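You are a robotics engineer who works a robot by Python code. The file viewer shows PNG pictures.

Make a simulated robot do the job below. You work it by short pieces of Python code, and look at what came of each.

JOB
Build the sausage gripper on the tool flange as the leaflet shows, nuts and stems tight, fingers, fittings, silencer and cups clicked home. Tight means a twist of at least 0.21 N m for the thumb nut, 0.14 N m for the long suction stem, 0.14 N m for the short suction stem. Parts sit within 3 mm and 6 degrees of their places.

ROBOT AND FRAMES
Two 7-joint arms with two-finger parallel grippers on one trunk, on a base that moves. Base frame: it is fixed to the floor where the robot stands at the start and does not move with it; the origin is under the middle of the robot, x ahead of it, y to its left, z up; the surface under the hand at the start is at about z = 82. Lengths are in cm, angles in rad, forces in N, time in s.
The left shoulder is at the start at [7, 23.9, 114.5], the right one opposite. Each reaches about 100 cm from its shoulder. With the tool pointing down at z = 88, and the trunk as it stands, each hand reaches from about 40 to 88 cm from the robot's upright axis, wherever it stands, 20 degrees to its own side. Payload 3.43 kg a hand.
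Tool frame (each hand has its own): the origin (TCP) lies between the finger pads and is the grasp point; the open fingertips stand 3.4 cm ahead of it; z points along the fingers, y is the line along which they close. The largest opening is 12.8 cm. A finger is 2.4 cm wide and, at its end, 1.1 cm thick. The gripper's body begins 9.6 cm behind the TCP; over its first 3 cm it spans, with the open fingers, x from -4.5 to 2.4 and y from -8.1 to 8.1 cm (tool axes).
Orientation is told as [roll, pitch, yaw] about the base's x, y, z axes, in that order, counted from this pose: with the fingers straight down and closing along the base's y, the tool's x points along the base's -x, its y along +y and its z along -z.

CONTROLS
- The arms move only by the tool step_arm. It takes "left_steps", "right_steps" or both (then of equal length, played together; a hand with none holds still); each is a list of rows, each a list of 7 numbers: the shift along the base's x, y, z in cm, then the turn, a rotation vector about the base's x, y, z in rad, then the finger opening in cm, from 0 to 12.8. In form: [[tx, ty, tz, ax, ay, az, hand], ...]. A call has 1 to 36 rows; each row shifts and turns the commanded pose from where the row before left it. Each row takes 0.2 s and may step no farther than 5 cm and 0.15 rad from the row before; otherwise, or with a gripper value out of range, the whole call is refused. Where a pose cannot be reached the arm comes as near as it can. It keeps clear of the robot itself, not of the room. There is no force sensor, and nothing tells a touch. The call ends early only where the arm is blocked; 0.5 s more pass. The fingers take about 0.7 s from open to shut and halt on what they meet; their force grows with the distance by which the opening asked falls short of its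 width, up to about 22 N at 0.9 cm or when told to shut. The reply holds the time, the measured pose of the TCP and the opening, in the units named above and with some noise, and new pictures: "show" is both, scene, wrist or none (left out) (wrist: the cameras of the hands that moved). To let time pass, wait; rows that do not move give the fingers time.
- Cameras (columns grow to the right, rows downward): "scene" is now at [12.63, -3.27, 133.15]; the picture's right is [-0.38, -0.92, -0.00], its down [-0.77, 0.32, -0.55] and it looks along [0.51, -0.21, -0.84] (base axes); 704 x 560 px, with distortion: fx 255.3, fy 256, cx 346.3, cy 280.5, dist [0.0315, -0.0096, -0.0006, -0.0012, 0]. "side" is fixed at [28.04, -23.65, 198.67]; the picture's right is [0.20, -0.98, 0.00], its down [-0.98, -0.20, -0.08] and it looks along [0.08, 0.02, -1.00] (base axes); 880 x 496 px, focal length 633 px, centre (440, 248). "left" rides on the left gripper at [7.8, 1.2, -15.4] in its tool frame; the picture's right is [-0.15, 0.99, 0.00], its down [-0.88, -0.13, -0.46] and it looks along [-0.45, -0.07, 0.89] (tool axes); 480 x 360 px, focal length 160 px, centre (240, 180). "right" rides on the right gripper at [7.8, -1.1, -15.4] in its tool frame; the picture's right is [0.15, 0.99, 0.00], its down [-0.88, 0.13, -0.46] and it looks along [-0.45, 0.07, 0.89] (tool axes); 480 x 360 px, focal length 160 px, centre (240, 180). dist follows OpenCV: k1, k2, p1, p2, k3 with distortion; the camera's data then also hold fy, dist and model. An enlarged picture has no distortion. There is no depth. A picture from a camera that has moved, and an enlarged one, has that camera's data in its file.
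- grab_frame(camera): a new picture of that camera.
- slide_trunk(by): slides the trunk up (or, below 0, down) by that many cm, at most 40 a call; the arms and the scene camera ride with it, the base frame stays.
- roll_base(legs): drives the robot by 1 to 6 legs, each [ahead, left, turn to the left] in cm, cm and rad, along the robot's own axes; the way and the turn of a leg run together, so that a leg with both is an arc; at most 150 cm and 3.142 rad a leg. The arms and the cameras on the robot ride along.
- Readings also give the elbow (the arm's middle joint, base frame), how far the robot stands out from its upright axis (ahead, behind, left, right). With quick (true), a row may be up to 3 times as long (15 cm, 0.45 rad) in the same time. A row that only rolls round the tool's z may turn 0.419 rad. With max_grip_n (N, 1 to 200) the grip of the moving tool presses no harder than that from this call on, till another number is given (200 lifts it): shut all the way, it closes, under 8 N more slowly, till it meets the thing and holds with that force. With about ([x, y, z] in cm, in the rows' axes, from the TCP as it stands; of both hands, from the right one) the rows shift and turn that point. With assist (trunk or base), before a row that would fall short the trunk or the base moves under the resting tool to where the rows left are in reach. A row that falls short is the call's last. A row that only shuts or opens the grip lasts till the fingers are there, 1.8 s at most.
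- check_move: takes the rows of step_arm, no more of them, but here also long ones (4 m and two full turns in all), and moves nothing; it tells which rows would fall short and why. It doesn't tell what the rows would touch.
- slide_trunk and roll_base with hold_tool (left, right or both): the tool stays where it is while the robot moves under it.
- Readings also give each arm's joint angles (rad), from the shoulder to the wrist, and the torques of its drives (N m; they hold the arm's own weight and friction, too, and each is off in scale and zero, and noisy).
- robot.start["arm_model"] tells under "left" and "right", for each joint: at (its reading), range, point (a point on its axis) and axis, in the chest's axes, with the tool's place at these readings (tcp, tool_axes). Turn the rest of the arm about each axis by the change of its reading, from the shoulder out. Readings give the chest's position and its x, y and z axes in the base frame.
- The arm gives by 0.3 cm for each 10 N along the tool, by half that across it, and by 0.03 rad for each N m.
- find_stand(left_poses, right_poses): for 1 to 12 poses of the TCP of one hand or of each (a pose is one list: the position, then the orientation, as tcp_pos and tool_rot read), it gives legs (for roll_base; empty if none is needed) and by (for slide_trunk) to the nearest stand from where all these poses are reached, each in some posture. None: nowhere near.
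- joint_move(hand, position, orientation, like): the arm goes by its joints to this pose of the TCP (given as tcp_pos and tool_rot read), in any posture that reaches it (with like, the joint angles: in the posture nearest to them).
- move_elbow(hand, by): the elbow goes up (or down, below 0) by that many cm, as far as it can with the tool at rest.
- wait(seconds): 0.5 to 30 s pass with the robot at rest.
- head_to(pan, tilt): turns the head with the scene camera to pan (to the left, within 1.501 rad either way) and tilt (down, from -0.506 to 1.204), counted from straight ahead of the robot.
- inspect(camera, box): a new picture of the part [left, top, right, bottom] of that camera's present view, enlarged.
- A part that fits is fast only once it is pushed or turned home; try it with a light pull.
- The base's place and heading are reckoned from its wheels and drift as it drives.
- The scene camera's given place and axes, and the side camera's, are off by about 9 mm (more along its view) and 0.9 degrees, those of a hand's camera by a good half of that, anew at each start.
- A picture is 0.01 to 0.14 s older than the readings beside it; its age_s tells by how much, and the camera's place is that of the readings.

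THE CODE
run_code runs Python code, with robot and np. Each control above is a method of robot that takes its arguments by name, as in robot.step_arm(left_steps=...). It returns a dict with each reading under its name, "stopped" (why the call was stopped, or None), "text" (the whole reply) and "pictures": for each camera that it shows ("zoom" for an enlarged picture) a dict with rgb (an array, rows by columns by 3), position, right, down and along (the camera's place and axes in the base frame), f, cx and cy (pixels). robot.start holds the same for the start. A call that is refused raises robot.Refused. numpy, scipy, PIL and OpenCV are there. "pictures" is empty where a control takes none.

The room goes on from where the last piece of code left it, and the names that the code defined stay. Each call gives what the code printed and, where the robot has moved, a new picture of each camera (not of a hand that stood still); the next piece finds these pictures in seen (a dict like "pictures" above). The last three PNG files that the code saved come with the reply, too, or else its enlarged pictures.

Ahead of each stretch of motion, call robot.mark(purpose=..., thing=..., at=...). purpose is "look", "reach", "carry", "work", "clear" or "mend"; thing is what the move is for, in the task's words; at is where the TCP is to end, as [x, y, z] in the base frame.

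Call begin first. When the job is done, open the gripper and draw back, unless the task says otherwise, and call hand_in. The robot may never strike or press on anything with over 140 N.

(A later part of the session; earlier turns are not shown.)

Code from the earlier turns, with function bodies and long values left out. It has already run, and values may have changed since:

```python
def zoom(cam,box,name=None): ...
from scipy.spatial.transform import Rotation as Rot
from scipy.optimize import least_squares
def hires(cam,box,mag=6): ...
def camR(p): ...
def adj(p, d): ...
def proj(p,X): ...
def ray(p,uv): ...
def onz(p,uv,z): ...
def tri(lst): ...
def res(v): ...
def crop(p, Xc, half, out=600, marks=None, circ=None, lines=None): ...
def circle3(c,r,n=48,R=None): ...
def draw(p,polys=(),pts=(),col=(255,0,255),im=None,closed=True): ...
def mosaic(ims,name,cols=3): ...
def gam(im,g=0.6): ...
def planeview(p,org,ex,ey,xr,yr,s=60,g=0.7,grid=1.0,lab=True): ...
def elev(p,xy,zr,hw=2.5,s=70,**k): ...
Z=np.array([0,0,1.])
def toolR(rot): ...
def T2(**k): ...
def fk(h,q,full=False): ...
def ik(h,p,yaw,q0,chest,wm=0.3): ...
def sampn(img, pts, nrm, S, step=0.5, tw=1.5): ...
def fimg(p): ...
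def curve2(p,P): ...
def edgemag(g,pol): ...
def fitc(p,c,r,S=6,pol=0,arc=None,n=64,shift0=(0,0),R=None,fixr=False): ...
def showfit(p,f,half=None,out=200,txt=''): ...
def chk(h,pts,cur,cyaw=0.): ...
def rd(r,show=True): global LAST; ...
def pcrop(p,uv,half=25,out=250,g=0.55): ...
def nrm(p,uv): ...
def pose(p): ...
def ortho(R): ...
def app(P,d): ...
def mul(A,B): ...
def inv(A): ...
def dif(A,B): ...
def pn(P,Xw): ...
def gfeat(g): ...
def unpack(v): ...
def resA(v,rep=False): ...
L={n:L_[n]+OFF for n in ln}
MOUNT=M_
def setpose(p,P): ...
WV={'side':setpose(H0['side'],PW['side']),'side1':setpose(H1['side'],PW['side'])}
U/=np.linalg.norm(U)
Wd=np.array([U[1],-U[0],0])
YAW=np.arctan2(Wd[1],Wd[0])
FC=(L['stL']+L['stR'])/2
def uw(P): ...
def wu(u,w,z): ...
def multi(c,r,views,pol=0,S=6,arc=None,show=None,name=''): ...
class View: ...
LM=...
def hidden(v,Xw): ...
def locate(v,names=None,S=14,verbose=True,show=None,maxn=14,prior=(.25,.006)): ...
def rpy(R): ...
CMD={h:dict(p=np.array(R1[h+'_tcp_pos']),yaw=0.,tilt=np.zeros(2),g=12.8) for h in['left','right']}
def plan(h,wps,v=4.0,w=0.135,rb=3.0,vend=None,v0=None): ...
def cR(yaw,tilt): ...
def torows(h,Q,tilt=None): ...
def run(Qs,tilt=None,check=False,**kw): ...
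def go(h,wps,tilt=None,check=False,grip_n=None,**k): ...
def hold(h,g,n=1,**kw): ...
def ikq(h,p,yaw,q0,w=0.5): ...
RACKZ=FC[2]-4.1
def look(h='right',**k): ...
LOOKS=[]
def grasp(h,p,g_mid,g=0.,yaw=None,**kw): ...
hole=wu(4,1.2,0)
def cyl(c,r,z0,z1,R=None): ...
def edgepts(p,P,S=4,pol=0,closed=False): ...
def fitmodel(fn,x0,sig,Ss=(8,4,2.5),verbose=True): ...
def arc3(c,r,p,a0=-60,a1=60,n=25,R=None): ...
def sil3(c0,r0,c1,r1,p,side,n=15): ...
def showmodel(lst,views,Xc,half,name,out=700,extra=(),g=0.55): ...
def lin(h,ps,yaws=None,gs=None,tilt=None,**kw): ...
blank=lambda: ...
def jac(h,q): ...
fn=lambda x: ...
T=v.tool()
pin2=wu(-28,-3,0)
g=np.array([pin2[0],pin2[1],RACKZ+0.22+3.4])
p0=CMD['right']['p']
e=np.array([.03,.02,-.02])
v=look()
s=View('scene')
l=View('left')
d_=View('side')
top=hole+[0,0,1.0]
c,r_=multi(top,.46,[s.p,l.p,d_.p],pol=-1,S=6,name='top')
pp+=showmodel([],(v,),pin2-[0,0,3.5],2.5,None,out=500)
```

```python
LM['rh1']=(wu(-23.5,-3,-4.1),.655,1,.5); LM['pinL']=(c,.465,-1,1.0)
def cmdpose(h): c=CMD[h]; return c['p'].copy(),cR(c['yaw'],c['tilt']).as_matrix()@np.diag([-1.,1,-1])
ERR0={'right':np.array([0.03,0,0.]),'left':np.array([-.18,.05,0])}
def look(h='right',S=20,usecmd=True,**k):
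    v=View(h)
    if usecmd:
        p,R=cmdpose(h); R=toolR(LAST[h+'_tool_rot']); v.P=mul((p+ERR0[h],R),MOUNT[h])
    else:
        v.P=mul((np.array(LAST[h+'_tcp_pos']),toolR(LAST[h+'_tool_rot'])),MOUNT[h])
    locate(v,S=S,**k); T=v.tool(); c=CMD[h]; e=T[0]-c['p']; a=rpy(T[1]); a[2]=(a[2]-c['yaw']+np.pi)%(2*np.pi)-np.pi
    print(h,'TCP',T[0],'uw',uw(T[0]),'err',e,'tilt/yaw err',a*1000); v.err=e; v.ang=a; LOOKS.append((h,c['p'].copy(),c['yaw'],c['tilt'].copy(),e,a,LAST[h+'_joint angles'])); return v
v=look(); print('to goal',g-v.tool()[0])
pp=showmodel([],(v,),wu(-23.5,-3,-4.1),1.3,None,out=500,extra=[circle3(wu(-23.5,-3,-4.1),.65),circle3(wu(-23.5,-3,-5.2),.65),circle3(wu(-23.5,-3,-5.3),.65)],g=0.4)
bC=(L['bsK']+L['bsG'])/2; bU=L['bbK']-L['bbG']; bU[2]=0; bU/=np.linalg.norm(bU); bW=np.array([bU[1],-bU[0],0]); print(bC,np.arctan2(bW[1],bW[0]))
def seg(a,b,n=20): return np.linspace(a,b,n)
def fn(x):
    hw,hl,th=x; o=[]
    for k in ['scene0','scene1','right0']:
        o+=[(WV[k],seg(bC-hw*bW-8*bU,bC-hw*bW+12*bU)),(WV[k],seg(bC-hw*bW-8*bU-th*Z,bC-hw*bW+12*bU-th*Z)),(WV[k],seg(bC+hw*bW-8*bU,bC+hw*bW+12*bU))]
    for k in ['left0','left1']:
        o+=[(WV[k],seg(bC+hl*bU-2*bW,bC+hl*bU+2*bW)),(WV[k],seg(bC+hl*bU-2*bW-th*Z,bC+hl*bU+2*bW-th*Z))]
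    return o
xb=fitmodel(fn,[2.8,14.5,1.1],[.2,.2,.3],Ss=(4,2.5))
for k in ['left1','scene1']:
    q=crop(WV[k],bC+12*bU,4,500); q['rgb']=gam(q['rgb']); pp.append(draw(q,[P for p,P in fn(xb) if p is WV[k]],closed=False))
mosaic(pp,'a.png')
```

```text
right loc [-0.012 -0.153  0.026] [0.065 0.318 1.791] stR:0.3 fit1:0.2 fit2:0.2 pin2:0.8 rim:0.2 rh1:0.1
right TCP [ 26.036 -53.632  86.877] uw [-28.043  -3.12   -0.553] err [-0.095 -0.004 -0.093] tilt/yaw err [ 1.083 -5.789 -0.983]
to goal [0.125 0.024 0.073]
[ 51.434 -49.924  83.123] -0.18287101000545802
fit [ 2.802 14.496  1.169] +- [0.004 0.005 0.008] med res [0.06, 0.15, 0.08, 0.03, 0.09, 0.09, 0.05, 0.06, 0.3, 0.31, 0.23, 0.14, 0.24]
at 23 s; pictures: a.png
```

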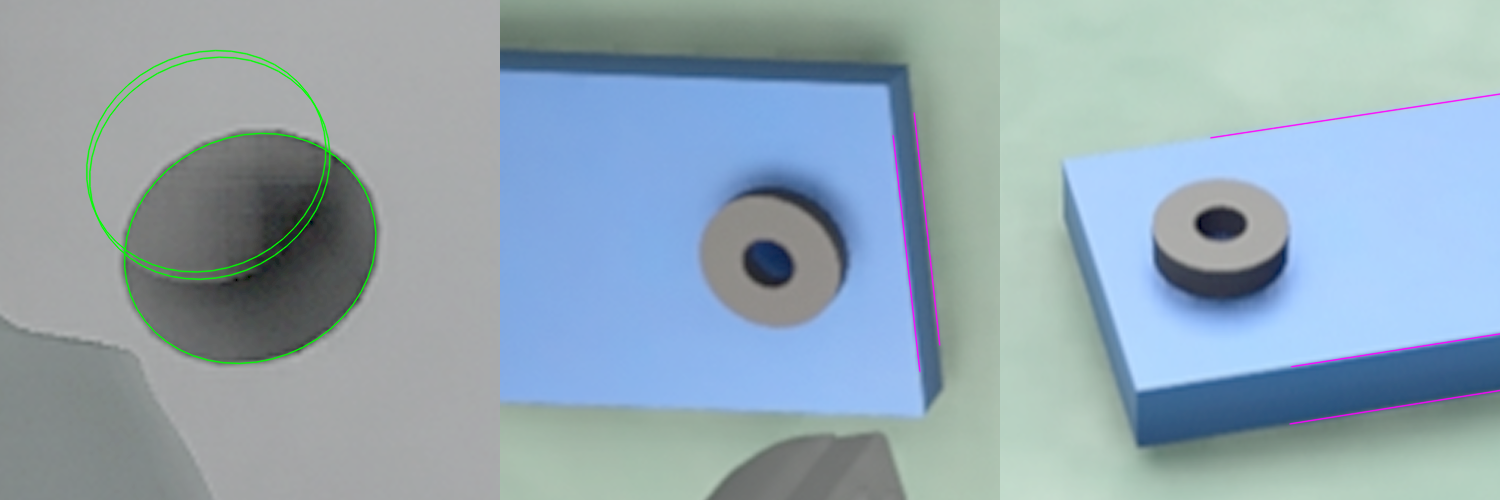

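```python
TABZ=FC[2]-5.5
T=v.tool(); ptop=(wu(-28,-3,-2.98)-T[0])@T[1]; print(ptop)
r=hold('right',0.)
hole=wu(-4,1.2,0); Rg=toolR([0,0,YAW])
hov=hole+[0,0,2.25+0.4]-Rg@ptop-[.08,0,0]
robot.mark(purpose='carry',thing='dowel pin 2',at=[float(x) for x in hov-[0,0,1.5]])
p0=CMD['right']['p']
r=go('right',[([p0[0],p0[1],97.3],None,None),([hov[0],hov[1],97.3],None,None),(hov,None,None)],rb=[5,2.0],v0=0.8,vend=0.5)
LM.pop('pin2'); LM['rh2']=(wu(-28,-3,-4.1),.655,1,.5)
v=look(); s=View('scene'); locate(s,verbose=False); T=v.tool()
v.around(hole,2.5); s.around(hole+[0,0,1],2.5); vp,sp=v.p,s.p
top=T[0]+T[1]@ptop
c,r_=multi(top,.45,[vp,sp],pol=-1,S=8,name='top')
fn=lambda x:[(vp,arc3(x[:3],.6,vp,-55,45)),(sp,arc3(x[:3],.6,sp,-40,50))]
x=fitmodel(fn,c-[0,0,2.055],[.2,.2,.1],Ss=(4,2.5)); print(uw(x[:3]))
showmodel(fn(x),(v,s),hole+[0,0,1.2],1.7,'a.png',extra=[circle3(hole,.62),circle3(c,r_)])
```

```text
[-0.106  0.041  2.427]
right t 24.5 rows 1 cmd [ 26.131 -53.628  86.971  -0.158   0.   ] read-cmd [-0.111 -0.042 -0.141] rot [0.002, -0.005, -0.157] grip 1.08 
  q [1.23, 1.484, -1.344, 2.334, 1.466, -1.503, 1.007] tq [9.36, 5.33, 5.72, -0.69, 0.0, -0.28, -0.2] chest [-12.43, -10.35, 114.66]
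right t 27.6 rows 13 cmd [ 33.905 -30.595  92.508  -0.158   0.   ] read-cmd [-0.025 -0.225  0.042] rot [-0.003, -0.004, -0.158] grip 1.08 
  q [1.457, 0.815, -1.361, 2.264, 1.585, -1.721, 1.599] tq [19.13, -0.44, 5.87, -0.88, 0.06, -0.1, -0.2] chest [-12.31, -10.32, 114.29]
right loc [-0.152  0.028 -0.136] [2.297 1.023 1.051] stL:0.2 stR:0.2 oL:0.1 oR:0.2 fit1:0.6 stemK:0.7 rim:0.1 rh1:0.9 pinL:0.2 rh2:1.2
right TCP [ 33.858 -30.726  92.626] uw [-4.19   0.99   5.195] err [-0.047 -0.131  0.118] tilt/yaw err [-1.94  -1.536 -0.018]
top [ 34.06  -30.771  90.208] r 0.421 [[0.1, 0.2], [0.1, 0.1]] [-4.203  1.197  2.777]
fit [ 33.962 -30.756  88.223] +- [0.008 0.008 0.018] med res [0.06, 0.16]
[-4.204  1.098  0.793]
at 28 s; pictures: scene, right, side, a.png
```

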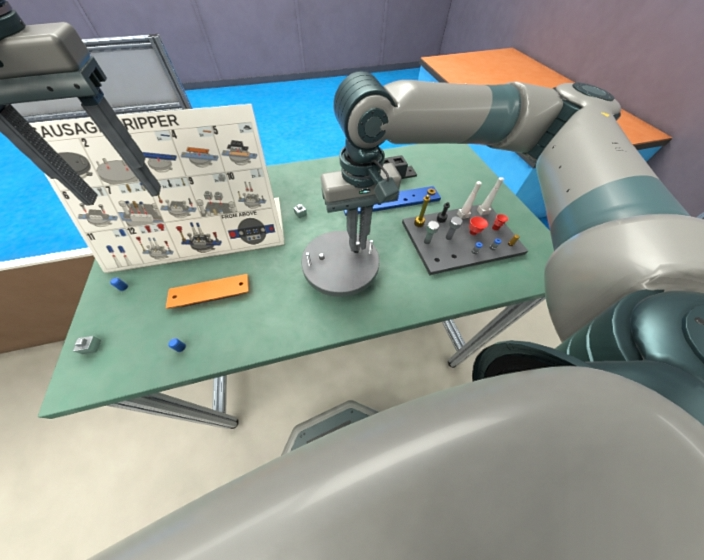

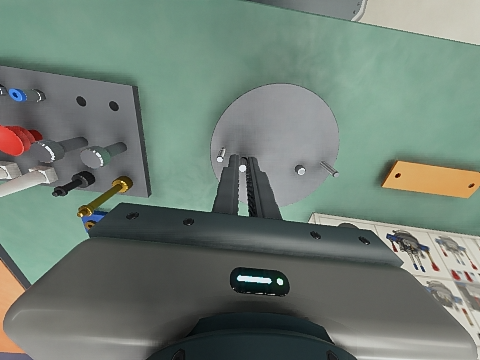

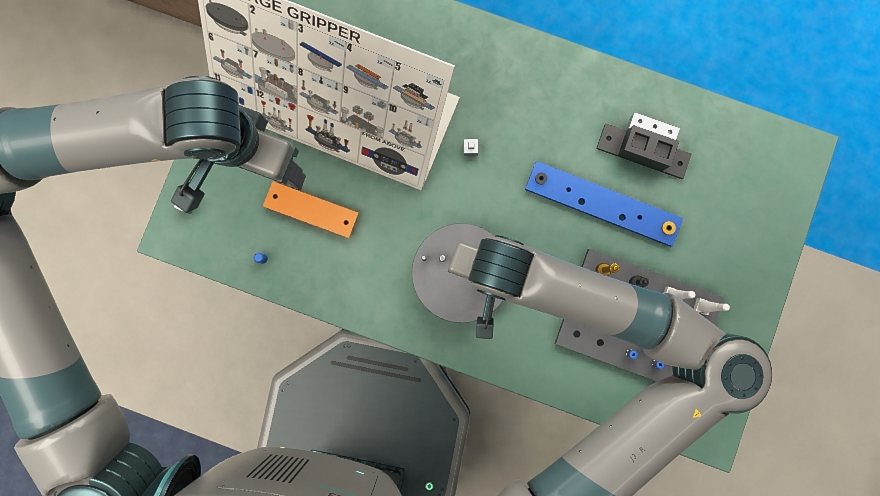

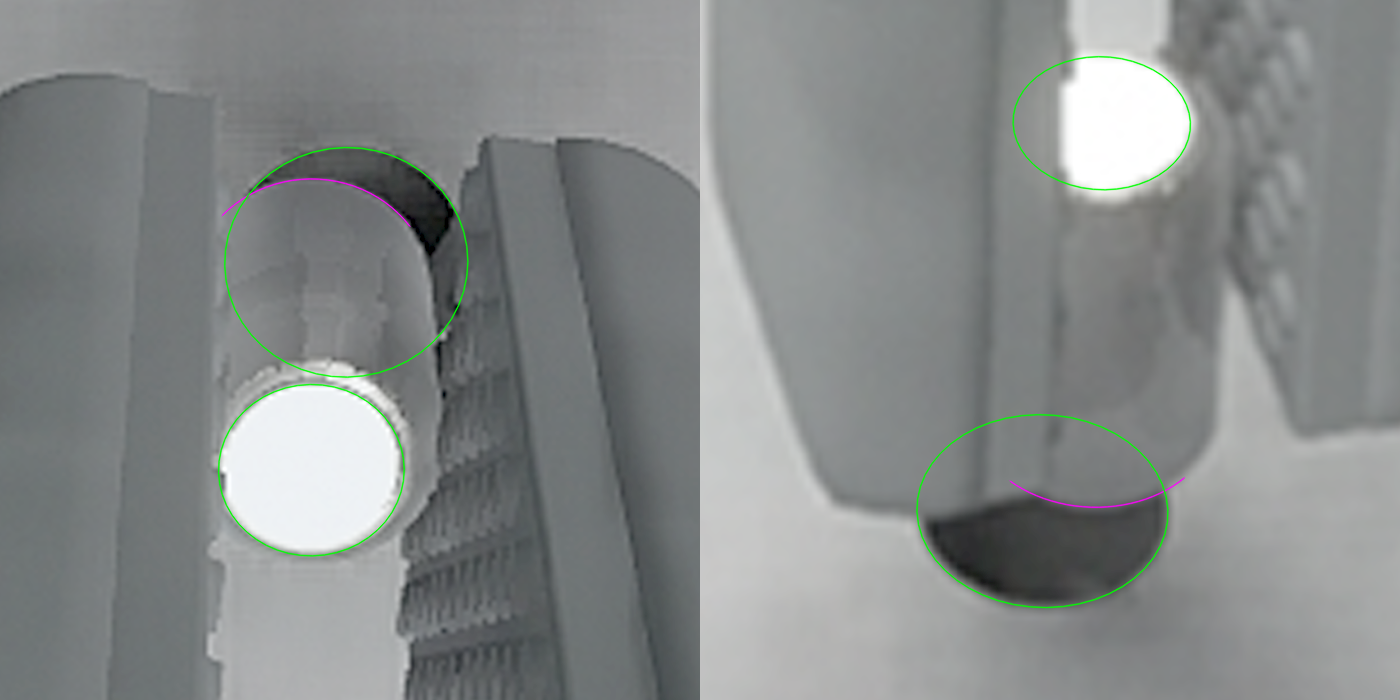

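```python
pin_t=(x[:3]-T[0])@T[1]; print(pin_t)
d=hole-x[:3]; d[2]=-0.45; T0=T; p0=CMD['right']['p']
r=lin('right',[p0+d*[1,1,.5],p0+d])
v=look(); T=v.tool(); print('pin at',uw(T[0]+T[1]@pin_t),'asked',d,'moved',T[0]-T0[0]); blank()
```

```text
[-0.101 -0.005  4.403]
right t 28.3 rows 2 cmd [ 34.038 -30.41   92.058  -0.158   0.   ] read-cmd [0.112 0.01  0.232] rot [-0.003, -0.004, -0.158] grip 1.08 
  q [1.45, 0.806, -1.367, 2.257, 1.573, -1.717, 1.597] tq [19.23, -0.18, 6.01, -1.38, 0.05, -0.11, -0.23] chest [-12.31, -10.32, 114.29]
right loc [-0.098  0.114 -0.138] [1.408 0.724 0.494] stL:0.3 stR:0.3 bbG:0.2 oL:0.2 oR:0.2 fit1:1.5 rim:0.2 rh1:0.5 pinL:0.2 rh2:0.7
right TCP [ 34.083 -30.494  92.223] uw [-3.926  1.175  4.792] err [ 0.045 -0.084  0.165] tilt/yaw err [-2.333 -2.487  0.35 ]
pin at [-3.941  1.287  0.389] asked [ 0.133  0.185 -0.45 ] moved [ 0.225  0.232 -0.403]
at 28 s; pictures: scene, right, side
```

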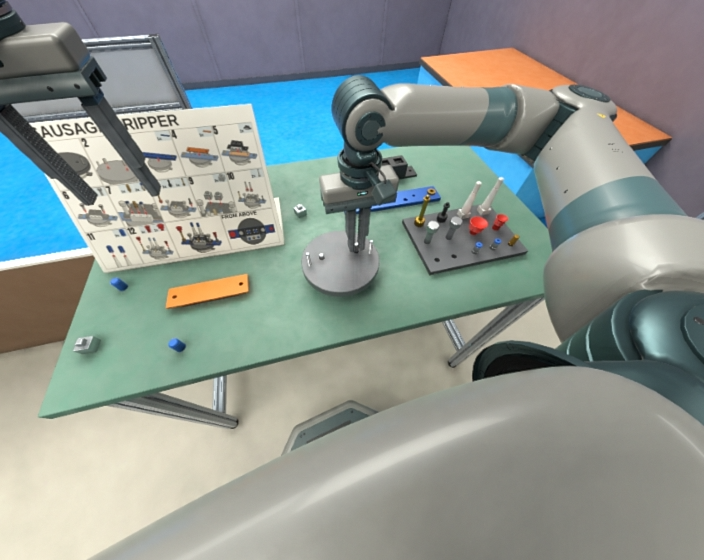

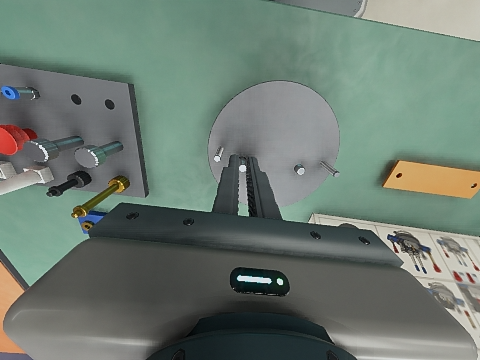

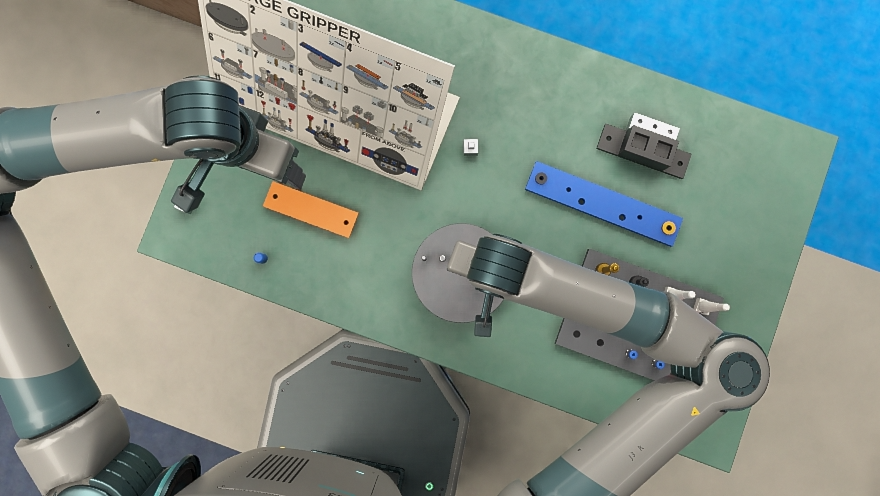

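```python
p0=CMD['right']['p']-0.07*Wd-0.04*U
r=lin('right',[p0-[0,0,z] for z in (.2,.5,.9,1.25)])
v=look(); T=v.tool()
top=T[0]+T[1]@[-0.15,0,2.42]; v.around(top,1.5)
f=fitc(v.p,top,.45,S=10,pol=-1); print('top, if on the axis',uw(onz(v.p,f['uv'],top[2])[0]),f['r'],f['q'])
showmodel([],(v,),hole+[0,0,.5],1.8,'a.png',extra=[circle3(hole,.62),circle3(hole+[0,0,1.15],.45)],out=500)
```

```text
right t 29.4 rows 4 cmd [ 33.963 -30.438  90.808  -0.158   0.   ] read-cmd [-0.013 -0.062  0.132] rot [-0.005, -0.004, -0.158] grip 1.08 
  q [1.428, 0.806, -1.379, 2.26, 1.543, -1.709, 1.599] tq [18.86, -1.03, 5.98, -1.08, -0.04, 0.5, -0.25] chest [-12.33, -10.35, 114.29]
right loc [-0.052  0.089 -0.125] [ 2.195 -0.055  0.66 ] stL:0.5 stR:0.4 bbG:0.3 oR:0.5 rim:0.1 rh1:0.1 pinL:0.1 rh2:0.2
right TCP [ 33.979 -30.489  90.944] uw [-3.938  1.072  3.513] err [ 0.017 -0.051  0.136] tilt/yaw err [-5.053 -1.796 -0.161]
top, if on the axis [-3.936  1.238  1.094] 0.43592093720696173 0.59375
at 29 s; pictures: scene, right, side, a.png
```

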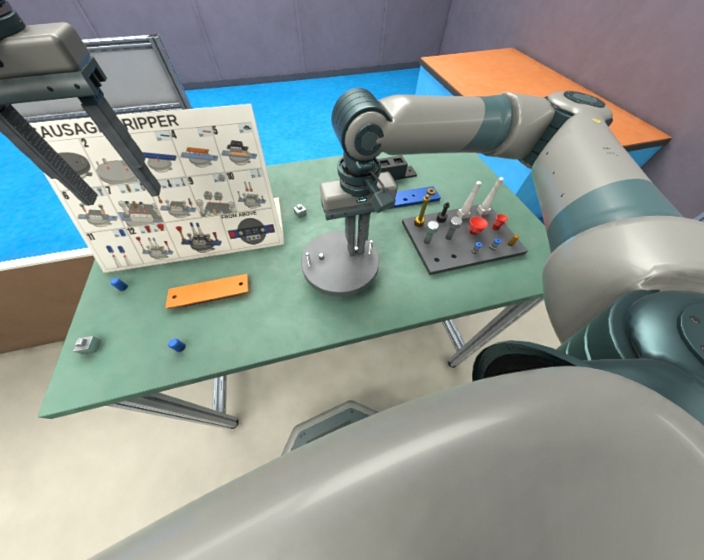

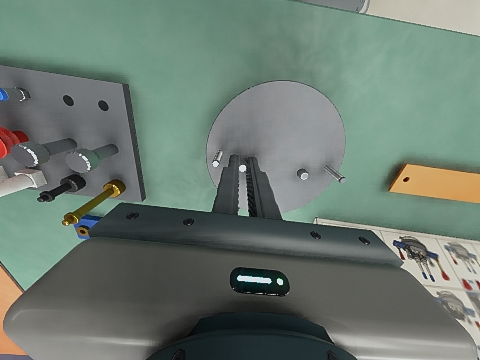

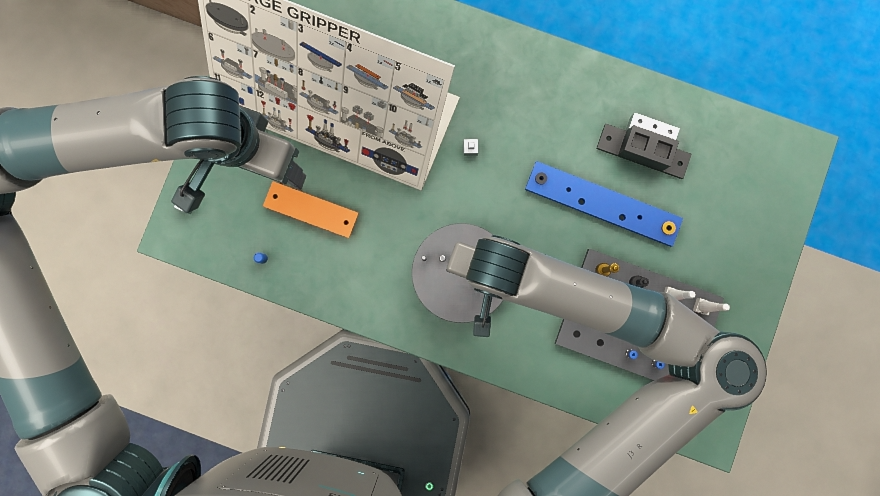

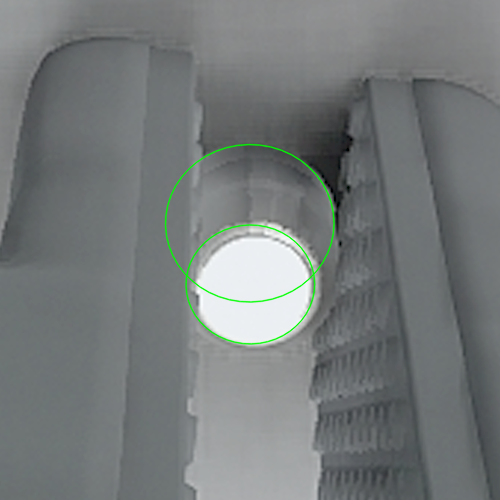

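```python
p0=CMD['right']['p']
robot.mark(purpose='clear',thing='dowel pin 2',at=[float(x) for x in p0+[0,0,5]])
r=hold('right',2.2)
byaw=np.arctan2(bW[1],bW[0]); gy=byaw-np.pi/2
g=np.array([bC[0],bC[1],TABZ+0.2+3.4])
robot.mark(purpose='reach',thing='blue bar',at=[float(x) for x in g])
wps=[([p0[0],p0[1],97.5],None,None),([g[0],g[1],96],gy+0.25,7.4),(g+[0,0,4],gy,7.4),(g,None,None)]
go('right',wps,rb=[2.0,4,1],vend=0.5,check=True)
r=go('right',wps,rb=[2.0,4,1],vend=0.5)
LM.pop('fhR'); 
v=look(); print('to goal',g-v.tool()[0]); s=View('scene'); locate(s,verbose=False); l=View('left'); locate(l,verbose=False); d_=View('side')
top=hole+[0,0,1.05]
for x_ in (s,l,d_): x_.around(top,1.5)
c,r_=multi(top,.46,[s.p,l.p,d_.p],pol=-1,S=6,name='pin2 top'); LM['pinR']=(c,.465,-1,1.0)
showmodel([],(v,),g-[0,0,3],7,'a.png',out=700)
```

```text
right t 30.0 rows 1 cmd [ 33.963 -30.438  90.808  -0.158   2.2  ] read-cmd [-0.003 -0.022  0.122] rot [-0.005, -0.004, -0.156] grip 2.15 
  q [1.428, 0.806, -1.379, 2.258, 1.543, -1.707, 1.595] tq [18.47, 0.34, 5.71, -1.31, 0.15, 0.1, -0.26] chest [-12.34, -10.31, 114.3]
right 18 rows: every row is in reach
right t 34.2 rows 18 cmd [ 51.434 -49.924  85.531  -1.754   7.4  ] read-cmd [-0.004  0.064  0.279] rot [0.004, 0.0, -1.755] grip 7.35 
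  q [1.346, 0.934, -1.365, 1.573, 1.431, -1.59, 2.375] tq [21.24, 2.94, 7.22, 0.26, 0.03, -0.11, -0.18] chest [-12.36, -10.41, 114.92]
right loc [ 0.061  0.099 -0.206] [-0.437  1.113 -0.225] bbK:0.1 bsK:0.1 bdK:0.0 bdG:0.2 eL:0.2 rh1:0.1
right TCP [ 51.544 -49.929  85.763] uw [-20.362  21.485  -1.668] err [ 0.11  -0.005  0.232] tilt/yaw err [ 4.942 -0.311 -0.629]
to goal [-0.11   0.005 -0.232]
pin2 top [ 34.094 -30.551  88.472] r 0.467 [[0.2, 0.0], [-0.0, 0.1], [-0.2, -0.1]] [-3.98   1.195  1.042]
at 34 s; pictures: scene, right, side, a.png
```

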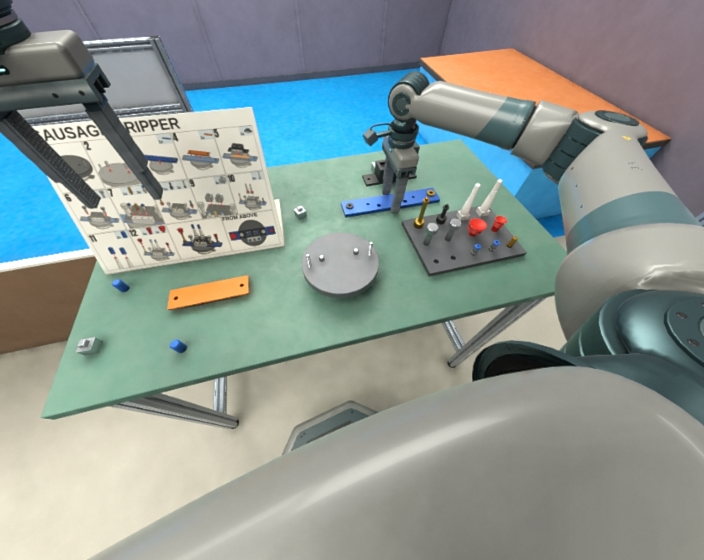

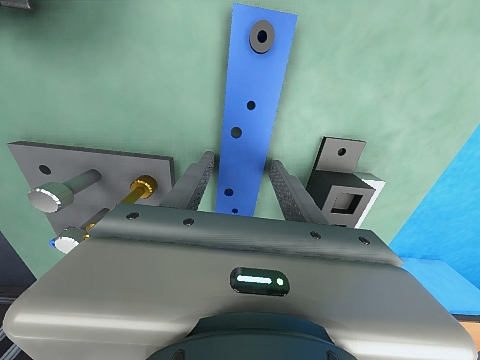

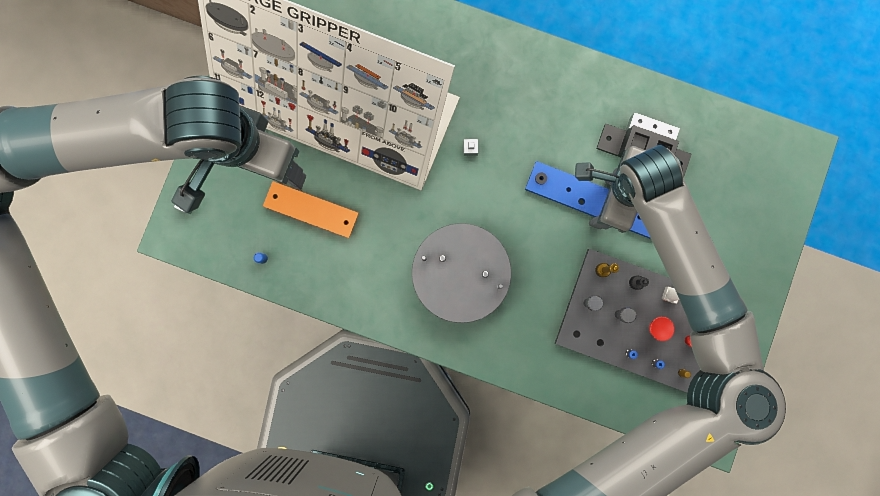

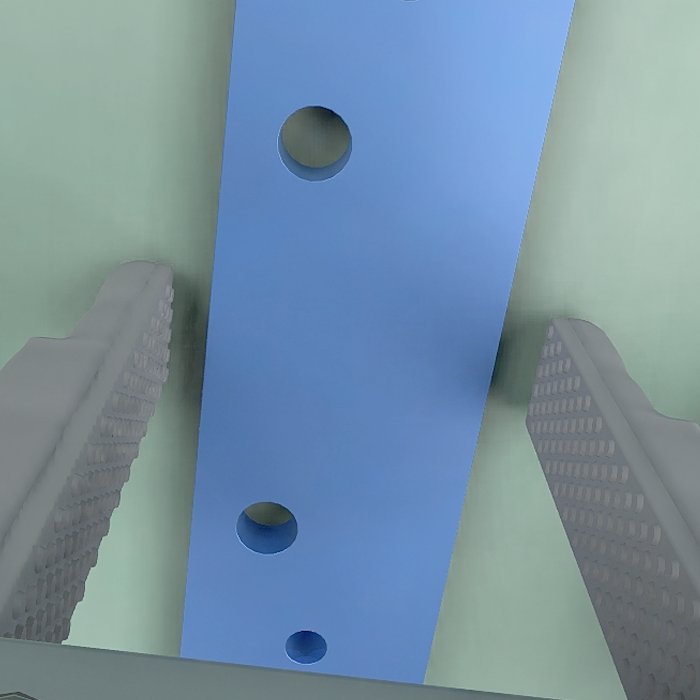

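```python
r=grasp('right',g-v.err*[1,1,.8],6.4)
for n in ['bbK','bbG','bsK','bsG','bdK','bdG']: LM.pop(n)
py=YAW+np.pi/2
hov=wu(0,0,3.8+0.5+0.22+3.4)
robot.mark(purpose='carry',thing='blue bar',at=[float(x) for x in wu(0,0,3.65)])
p0=CMD['right']['p']
wps=[([p0[0],p0[1],99.5],None,None),([hov[0],hov[1],99.5],py,None),(hov,None,None)]
go('right',wps,rb=[3,1.5],v0=0.8,vend=0.5,check=True)
r=go('right',wps,rb=[3,1.5],v0=0.8,vend=0.5)
LM['rim']=(LM['rim'][0],8.692,0,.5)
v=look(); s=View('scene'); locate(s); l=View('left'); locate(l); T=v.tool()
showmodel([],(v,s,l),wu(0,0,4.5),11,'a.png',out=620)
```

```text
right t 35.3 rows 2 cmd [ 51.323 -49.919  85.345  -1.754   0.   ] read-cmd [ 0.077 -0.001  0.305] rot [0.002, 0.001, -1.752] grip 5.58 
  q [1.344, 0.935, -1.363, 1.571, 1.431, -1.59, 2.372] tq [21.19, 3.22, 6.94, -0.52, -0.11, -0.15, -0.25] chest [-12.37, -10.39, 114.92]
right 31 rows: every row is in reach
right t 42.1 rows 31 cmd [ 33.542 -26.432  95.351   1.412   0.   ] read-cmd [-0.132  0.062  0.079] rot [-0.003, -0.003, 1.413] grip 5.58 
  q [1.552, 0.703, -1.389, 2.248, 1.658, -1.71, 0.134] tq [21.94, -1.22, 7.46, -2.27, 0.04, -0.14, -0.24] chest [-12.2, -10.25, 114.3]
right loc [0.046 0.07  0.   ] [-1.105  0.82  -0.012] stR:0.0 rim:0.0
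right TCP [ 33.513 -26.351  95.391] uw [ 0.076 -0.041  7.96 ] err [-0.029  0.081  0.04 ] tilt/yaw err [-2.131 -3.992  1.063]
scene loc [ 0.029 -0.001 -0.001] [ 0.129 -0.661 -0.124] eL:0.2 eR:0.2 oL:0.0 oR:0.1 capA:1.0 capB:0.3 fit1:0.2 fit2:0.1 cupB:0.2 cupS:0.2 stemK:0.1 nut1:0.5 nut2:1.0 rh1:0.3 rh2:0.4
left loc [-0.04   0.073  0.059] [-1.78  -0.306 -1.445] eL:0.0 oL:0.0 oR:0.0 capA:0.3 capB:0.3
at 42 s; pictures: scene, right, side, a.png
```

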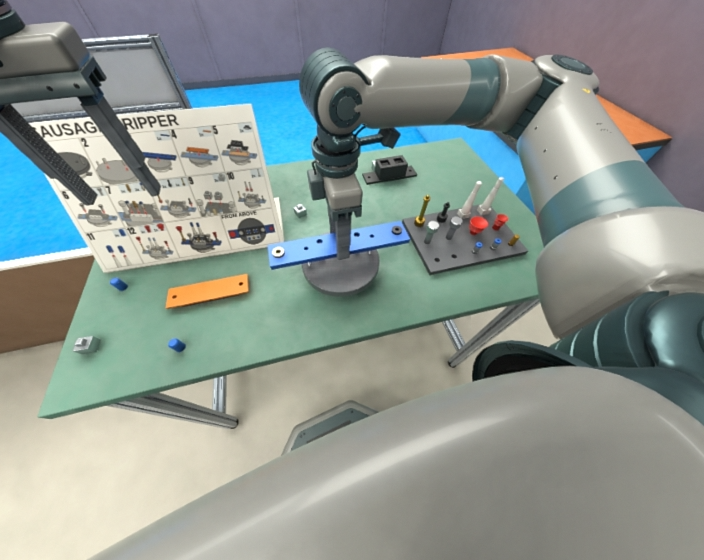

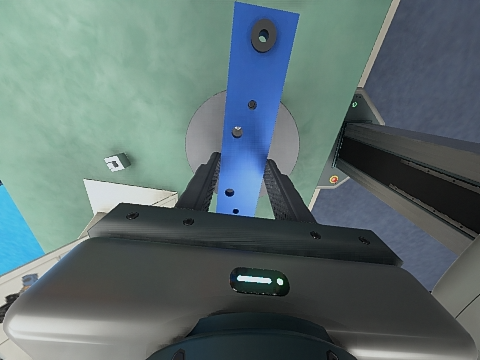

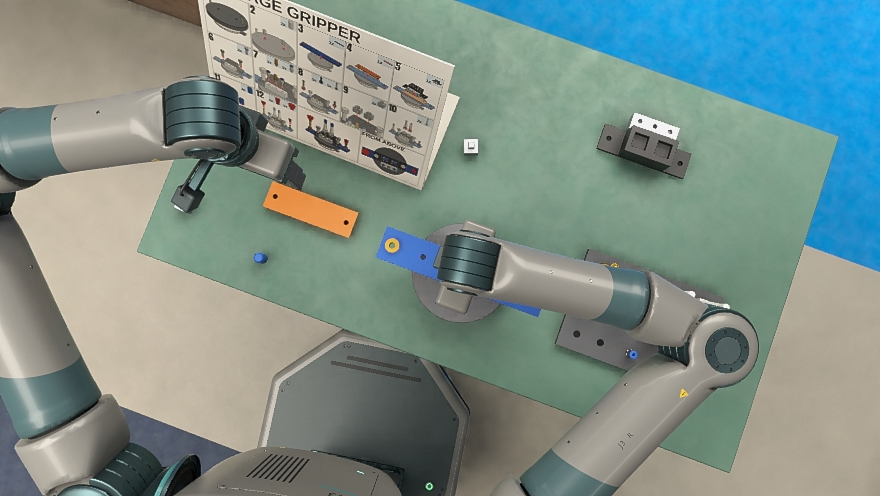

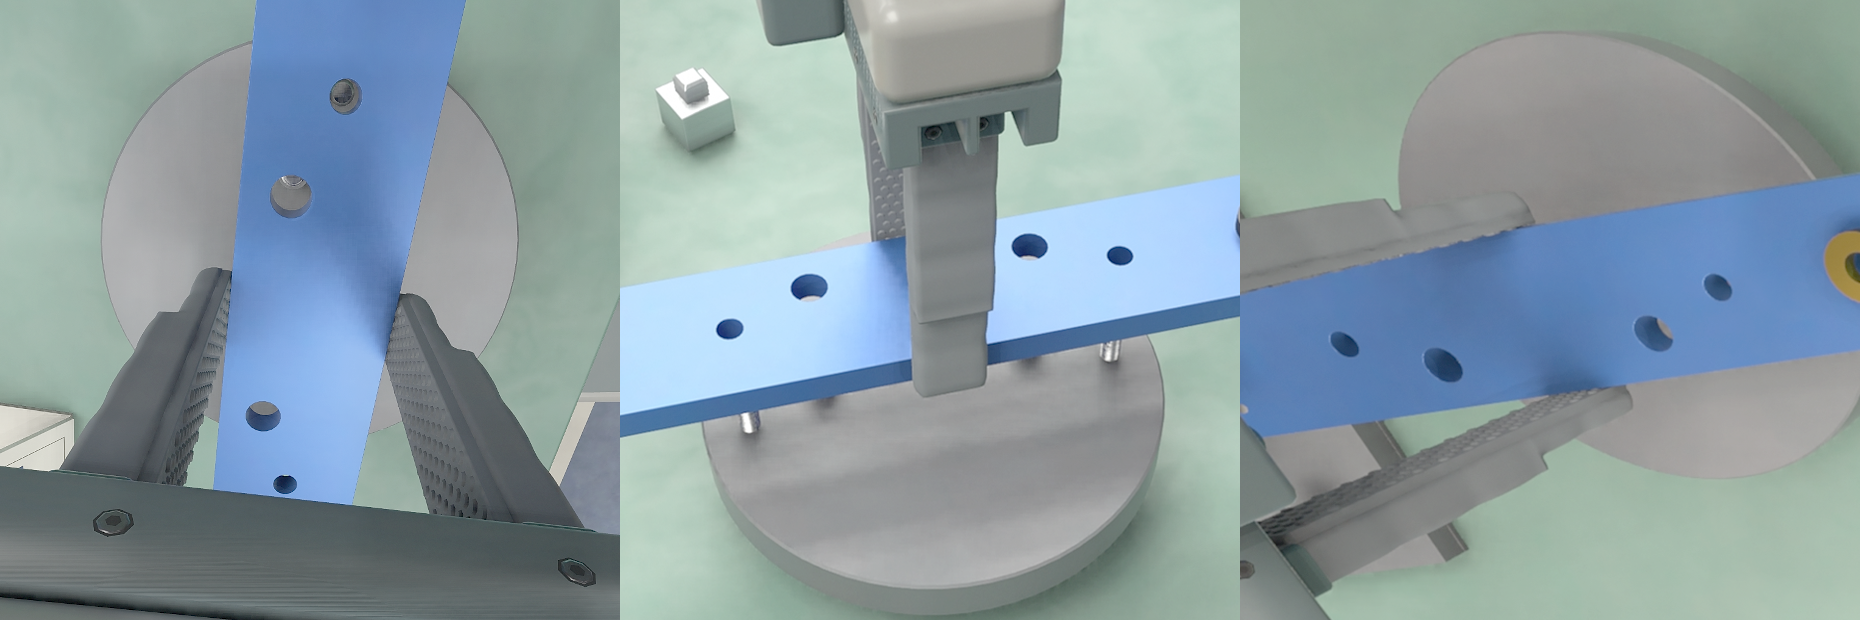

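```python
RF=np.array([U,-Wd,Z]).T   # right-handed part frame: a=u, b=-w, c=z
def part(x,pts):
    # x: u,w,z,yaw,rot about u,rot about w ; pts in (u,w,z) of the part
    R=Rot.from_rotvec(x[4]*U+x[5]*Wd).as_matrix()@Rot.from_rotvec(x[3]*Z).as_matrix()
    pts=np.atleast_2d(pts); return wu(*x[:3])+(pts[:,:1]*U+pts[:,1:2]*Wd+pts[:,2:3]*Z)@R.T
def fitpart(x0,feats,views,S=10,sig=(.3,.3,.3,.03,.03,.03),verbose=True):
    x=np.array(x0,float); sig=np.array(sig)
    for vv in views:
        for pt,r,pol in feats.values():
            c=part(x,pt)[0]
            if not hidden(vv,c): vv.need(circle3(c,r*1.3,8),3)
    for SS in (S,4):
        ob=[]
        for vv in views:
            p=vv.p
            for n,(pt,r,pol) in feats.items():
                c=part(x,pt)[0]
                if hidden(vv,c): continue
                f=fitc(p,c,r,S=SS,pol=pol)
                if f and f['q']>.75 and abs(f['r']-r)<.04: ob.append((vv.cam,n,p,f))
        rs=lambda y:np.concatenate([(proj(p,part(y,feats[n][0]))[0]-f['uv'])/.4 for _,n,p,f in ob]+[(y-x0)/sig])
        so=least_squares(rs,x,loss='cauchy',f_scale=1.5,x_scale=sig); x=so.x
    if verbose: print('part',x[:3],x[3:]*1000,'+-',np.sqrt(np.diag(np.linalg.inv(so.jac.T@so.jac)))*[1,1,1,1e3,1e3,1e3],'\n  ',' '.join('%s.%s:%.1f'%(c[:2],n,np.hypot(*(proj(p,part(x,feats[n][0]))[0]-f['uv']))) for c,n,p,f in ob))
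    return x
BAR=dict(bbG=((12.5,0,1.8),.515,1),bbK=((-12.5,0,1.8),.42,1),bsG=((7,0,1.2),.455,1),bsK=((-7,0,1.2),.455,1),bdG=((4,1.2,1.2),.635,1),bdK=((-4,1.2,1.2),.635,1))
d_=View('side')
xb=fitpart([0.07,0,4.3,0,0,0],BAR,[s,l,d_])
xb2=fitpart(xb,BAR,[v],sig=(.3,.3,.02,.03,.003,.003))
print(uw(part(xb,(7,0,0))[0]),uw(part(xb,(-7,0,0))[0]))
showmodel([],(v,),L['stR'],1.2,'a.png',out=500,extra=[circle3(L['stR'],.3),circle3(part(xb2,(-7,0,0))[0],.455)])
```

```text
part [ 0.05  -0.021  4.278] [ 0.878 -0.769  2.576] +- [0.006 0.016 0.009 0.72  9.646 0.92 ] 
   sc.bbG:0.2 sc.bbK:0.3 sc.bsG:0.3 sc.bsK:0.4 sc.bdG:0.4 sc.bdK:0.5 le.bbG:0.3 le.bsG:0.4 le.bsK:0.6 le.bdG:0.3 le.bdK:0.4 si.bbG:0.2 si.bsG:0.3
part [ 0.041 -0.023  4.259] [ 2.214 -0.365  1.842] +- [0.009 0.007 0.023 1.07  3.027 2.774] 
   ri.bsK:0.3 ri.bdG:0.2 ri.bdK:0.2
[ 7.05  -0.027  4.297] [-6.95  -0.015  4.26 ]
at 42 s; pictures: a.png
```

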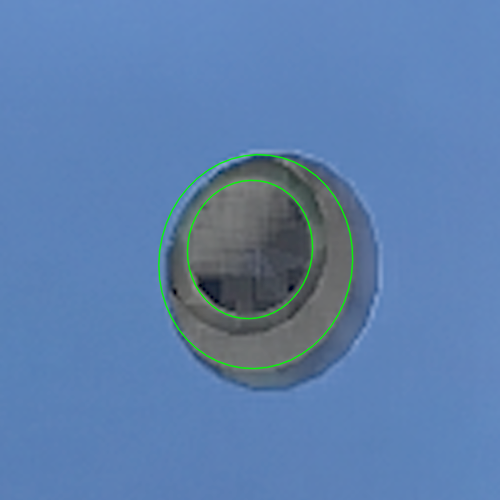

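```python
p0=CMD['right']['p']-0.04*U+0.0*Wd
r=lin('right',[p0-[0,0,z] for z in (.3,.6,1.0,1.5)])
s=View('scene'); locate(s,verbose=False); l=View('left'); locate(l,verbose=False); d_=View('side')
xb=fitpart([0,0,2.8,0,0,0],BAR,[s,l,d_]); blank()
if abs(xb[2]-2.8)<.2 and abs(xb[5])<.015:
    p0=CMD['right']['p']-xb[0]*U*.5-xb[1]*Wd*.5
    r=lin('right',[p0-[0,0,z] for z in (.7,1.3,1.7,2.1,2.5,xb[2]+0.03)])
    s=View('scene'); locate(s,verbose=False); l=View('left'); locate(l,verbose=False); d_=View('side')
    xb=fitpart([0,0,0,0,0,0],BAR,[s,l,d_])
    showmodel([],(s,l),wu(0,0,1),11,'a.png',out=620)
```

```text
right t 43.3 rows 4 cmd [ 33.535 -26.471  93.851   1.412   0.   ] read-cmd [-0.185  0.081  0.079] rot [-0.003, -0.003, 1.413] grip 5.58 
  q [1.525, 0.707, -1.405, 2.255, 1.623, -1.696, 0.134] tq [21.75, -0.1, 7.48, -1.89, 0.0, -0.11, -0.27] chest [-12.19, -10.26, 114.3]
part [ 0.02  -0.069  2.734] [ 0.675 -4.974  1.676] +- [0.005 0.013 0.009 0.639 8.529 0.958] 
   sc.bbG:0.2 sc.bbK:0.3 sc.bsG:0.1 sc.bsK:0.3 sc.bdG:0.2 sc.bdK:0.3 le.bbG:0.1 le.bsG:0.5 le.bsK:0.3 le.bdG:0.2 le.bdK:0.1 si.bbG:0.1 si.bsG:0.3
right t 44.9 rows 6 cmd [ 33.568 -26.487  91.086   1.412   0.   ] read-cmd [-0.188 -0.043  0.054] rot [-0.003, -0.001, 1.413] grip 5.58 
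  q [1.477, 0.712, -1.433, 2.257, 1.559, -1.676, 0.127] tq [22.13, -0.59, 7.46, -1.1, 0.11, -0.19, -0.2] chest [-12.19, -10.26, 114.3]
part [-0.054 -0.017  0.007] [ 0.206 -1.429  0.486] +- [ 0.007  0.024  0.022  1.306 10.786  1.652] 
   sc.bbG:0.2 sc.bbK:0.0 sc.bdG:0.0 sc.bdK:0.0 le.bbG:0.3 si.bbG:0.2
at 45 s; pictures: scene, right, side, a.png
```

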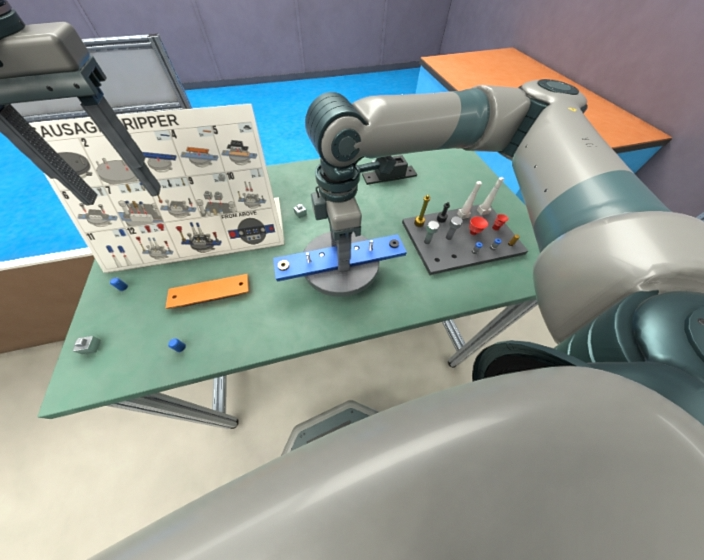

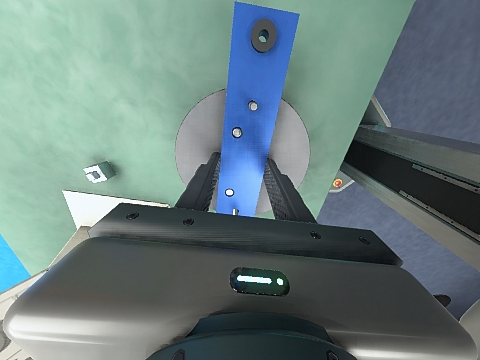

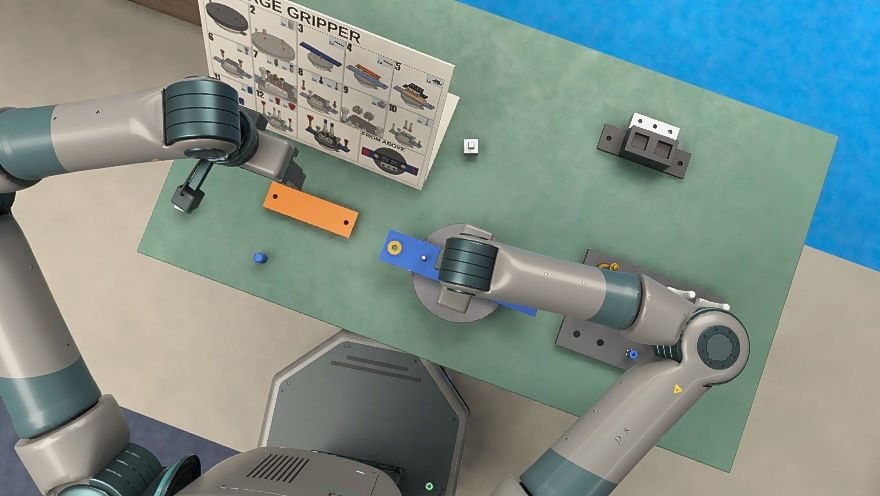

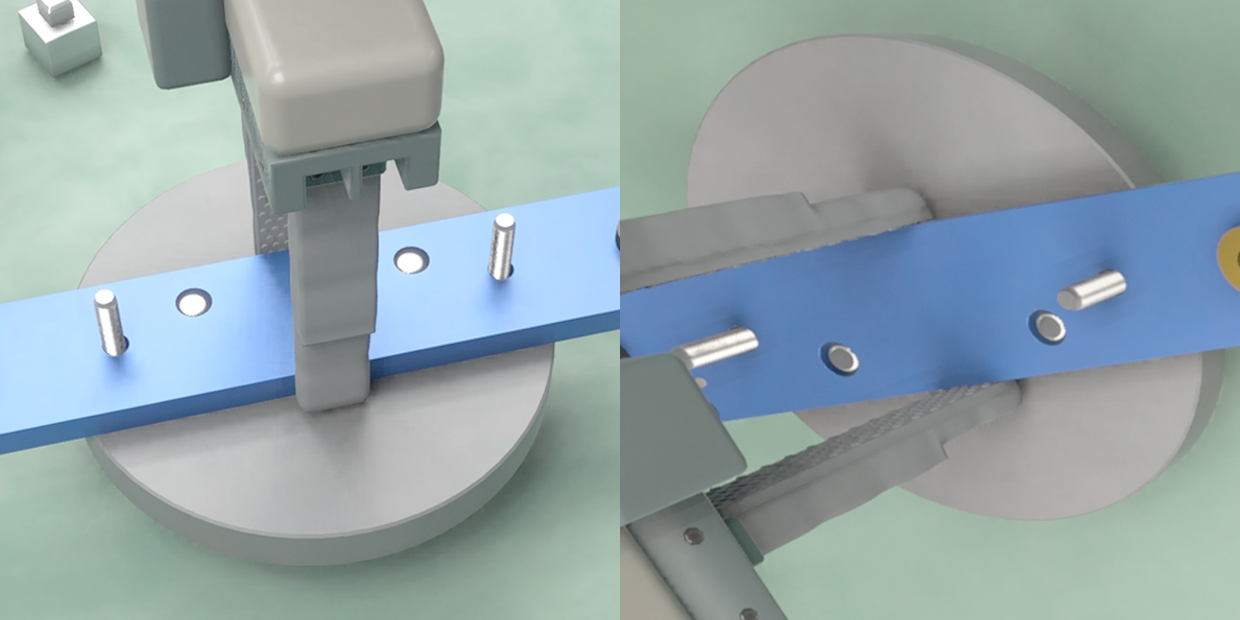

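```python
p0=CMD['right']['p']
robot.mark(purpose='clear',thing='blue bar',at=[float(x) for x in p0+[0,0,5]])
r=hold('right',7.0)
oC=(L['oL']+L['oR'])/2
def fn(x):
    hw,hl,th=x; o=[]
    for k in ['scene0','scene1']:
        o+=[(WV[k],seg(oC-hw*Wd-7*U,oC-hw*Wd+7*U)),(WV[k],seg(oC-hw*Wd-7*U-th*Z,oC-hw*Wd+7*U-th*Z)),(WV[k],seg(oC+hw*Wd-7*U,oC+hw*Wd+7*U))]
    for k in ['right0','right1']:
        o+=[(WV[k],seg(oC-hl*U-2*Wd,oC-hl*U+2*Wd)),(WV[k],seg(oC-hl*U-2*Wd-th*Z,oC-hl*U+2*Wd-th*Z))]
    return o
xo=fitmodel(fn,[2.5,8.4,.33],[.2,.2,.2],Ss=(2.5,2))
gl=np.array([oC[0],oC[1],oC[2]-xo[2]-0.3+3.4])
eC=(L['eL']+L['eR'])/2; eU=L['eL']-L['eR']; eU[2]=0; eU/=np.linalg.norm(eU); eW=np.array([eU[1],-eU[0],0]); eyaw=np.arctan2(eW[1],eW[0])
gr=eC+0.4*eW; gr[2]=84.0+3.4
print(gl,gr,eyaw)
robot.mark(purpose='reach',thing='orange plate (left hand), gripper body (right hand)',at=[float(x) for x in gl])
Qr=plan('right',[([p0[0],p0[1],98],None,None),([gr[0]-.1,gr[1],97.5],eyaw+.1,10.4),(gr+[-.1,0,4],eyaw,10.4),(gr+[-.1,0,-.1],None,None)],rb=[3,3,1],vend=0.6)
e=ERR0['left']
Ql=plan('left',[(gl-e+[0,0,5],YAW+np.pi/2,7.0),(gl-e,None,None)],v=2.5,vend=0.5)
run({'right':Qr,'left':Ql},check=True)
r=run({'right':Qr,'left':Ql},tilt={'left':(0,-.005)})
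LM.pop('oL');LM.pop('oR')
s=View('scene'); locate(s,verbose=False); d_=View('side')
xbar=fitpart([0,0,0,0,0,0],BAR,[s,d_],sig=(.3,.3,.01,.03,.001,.001))
for n in ['bbG','bbK']: LM[n]=(part(xbar,BAR[n][0])[0],BAR[n][1],1,.5)
LM['oL']=(L['oL'],.47,1,.5); LM['oR']=(L['oR'],.47,1,.5)
l=look('left'); print('to goal',gl-l.tool()[0])
showmodel([],(l,s),oC,9,'a.png',out=620)
```

```text
right t 46.2 rows 1 cmd [ 33.568 -26.487  91.086   1.412   7.   ] read-cmd [-0.098 -0.033  0.114] rot [-0.002, -0.001, 1.413] grip 6.97 
  q [1.475, 0.712, -1.433, 2.257, 1.559, -1.674, 0.124] tq [19.84, 0.13, 5.95, -0.81, 0.02, -0.13, -0.26] chest [-12.23, -10.24, 114.3]
fit [2.494 8.498 0.355] +- [0.003 0.006 0.006] med res [0.05, 0.21, 0.14, 0.38, 0.09, 0.07, 0.04, 0.12, 0.08, 0.13]
[39.765  2.962 86.264] [ 63.104 -55.711  87.4  ] -0.15449550244672697
right 18 rows: every row is in reach
left 18 rows: every row is in reach
right t 50.3 rows 18 cmd [ 63.004 -55.711  87.3    -0.154  10.4  ] read-cmd [ 0.026 -0.009  0.14 ] rot [0.001, -0.004, -0.153] grip 10.32 
  q [1.473, 0.705, -1.433, 0.927, 1.464, -1.578, 0.368] tq [25.96, 1.09, 5.31, -0.23, 0.02, -0.13, -0.22] chest [-12.16, -10.2, 114.07]
left t 50.3 rows 18 cmd [39.945  2.912 86.264  1.412  7.   ] read-cmd [-0.285  0.038  0.116] rot [-0.005, -0.002, 1.413] grip 7.03 
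  q [1.63, 0.609, -1.763, 2.044, -1.609, 1.407, -0.293] tq [22.02, -1.63, 10.03, 0.98, -0.05, 0.01, -0.01] chest [-12.16, -10.2, 114.07]
part [-0.045 -0.015 -0.006] [0.227 0.032 0.05 ] +- [0.005 0.007 0.01  0.794 0.997 0.866] 
   sc.bbG:0.1 sc.bbK:0.1 sc.bdG:0.2 sc.bdK:0.2 si.bbG:0.2 si.bdG:0.2 si.bdK:0.1
left loc [ 0.075 -0.011 -0.028] [-0.446 -0.267  0.838] capB:0.4 oL:0.0 oR:0.0
left TCP [39.694  2.968 86.287] uw [30.002  1.435 -1.144] err [-0.252  0.055  0.023] tilt/yaw err [-4.915 -2.468 -0.189]
to goal [ 0.072 -0.005 -0.023]
at 50 s; pictures: scene, right, left, side, a.png
```

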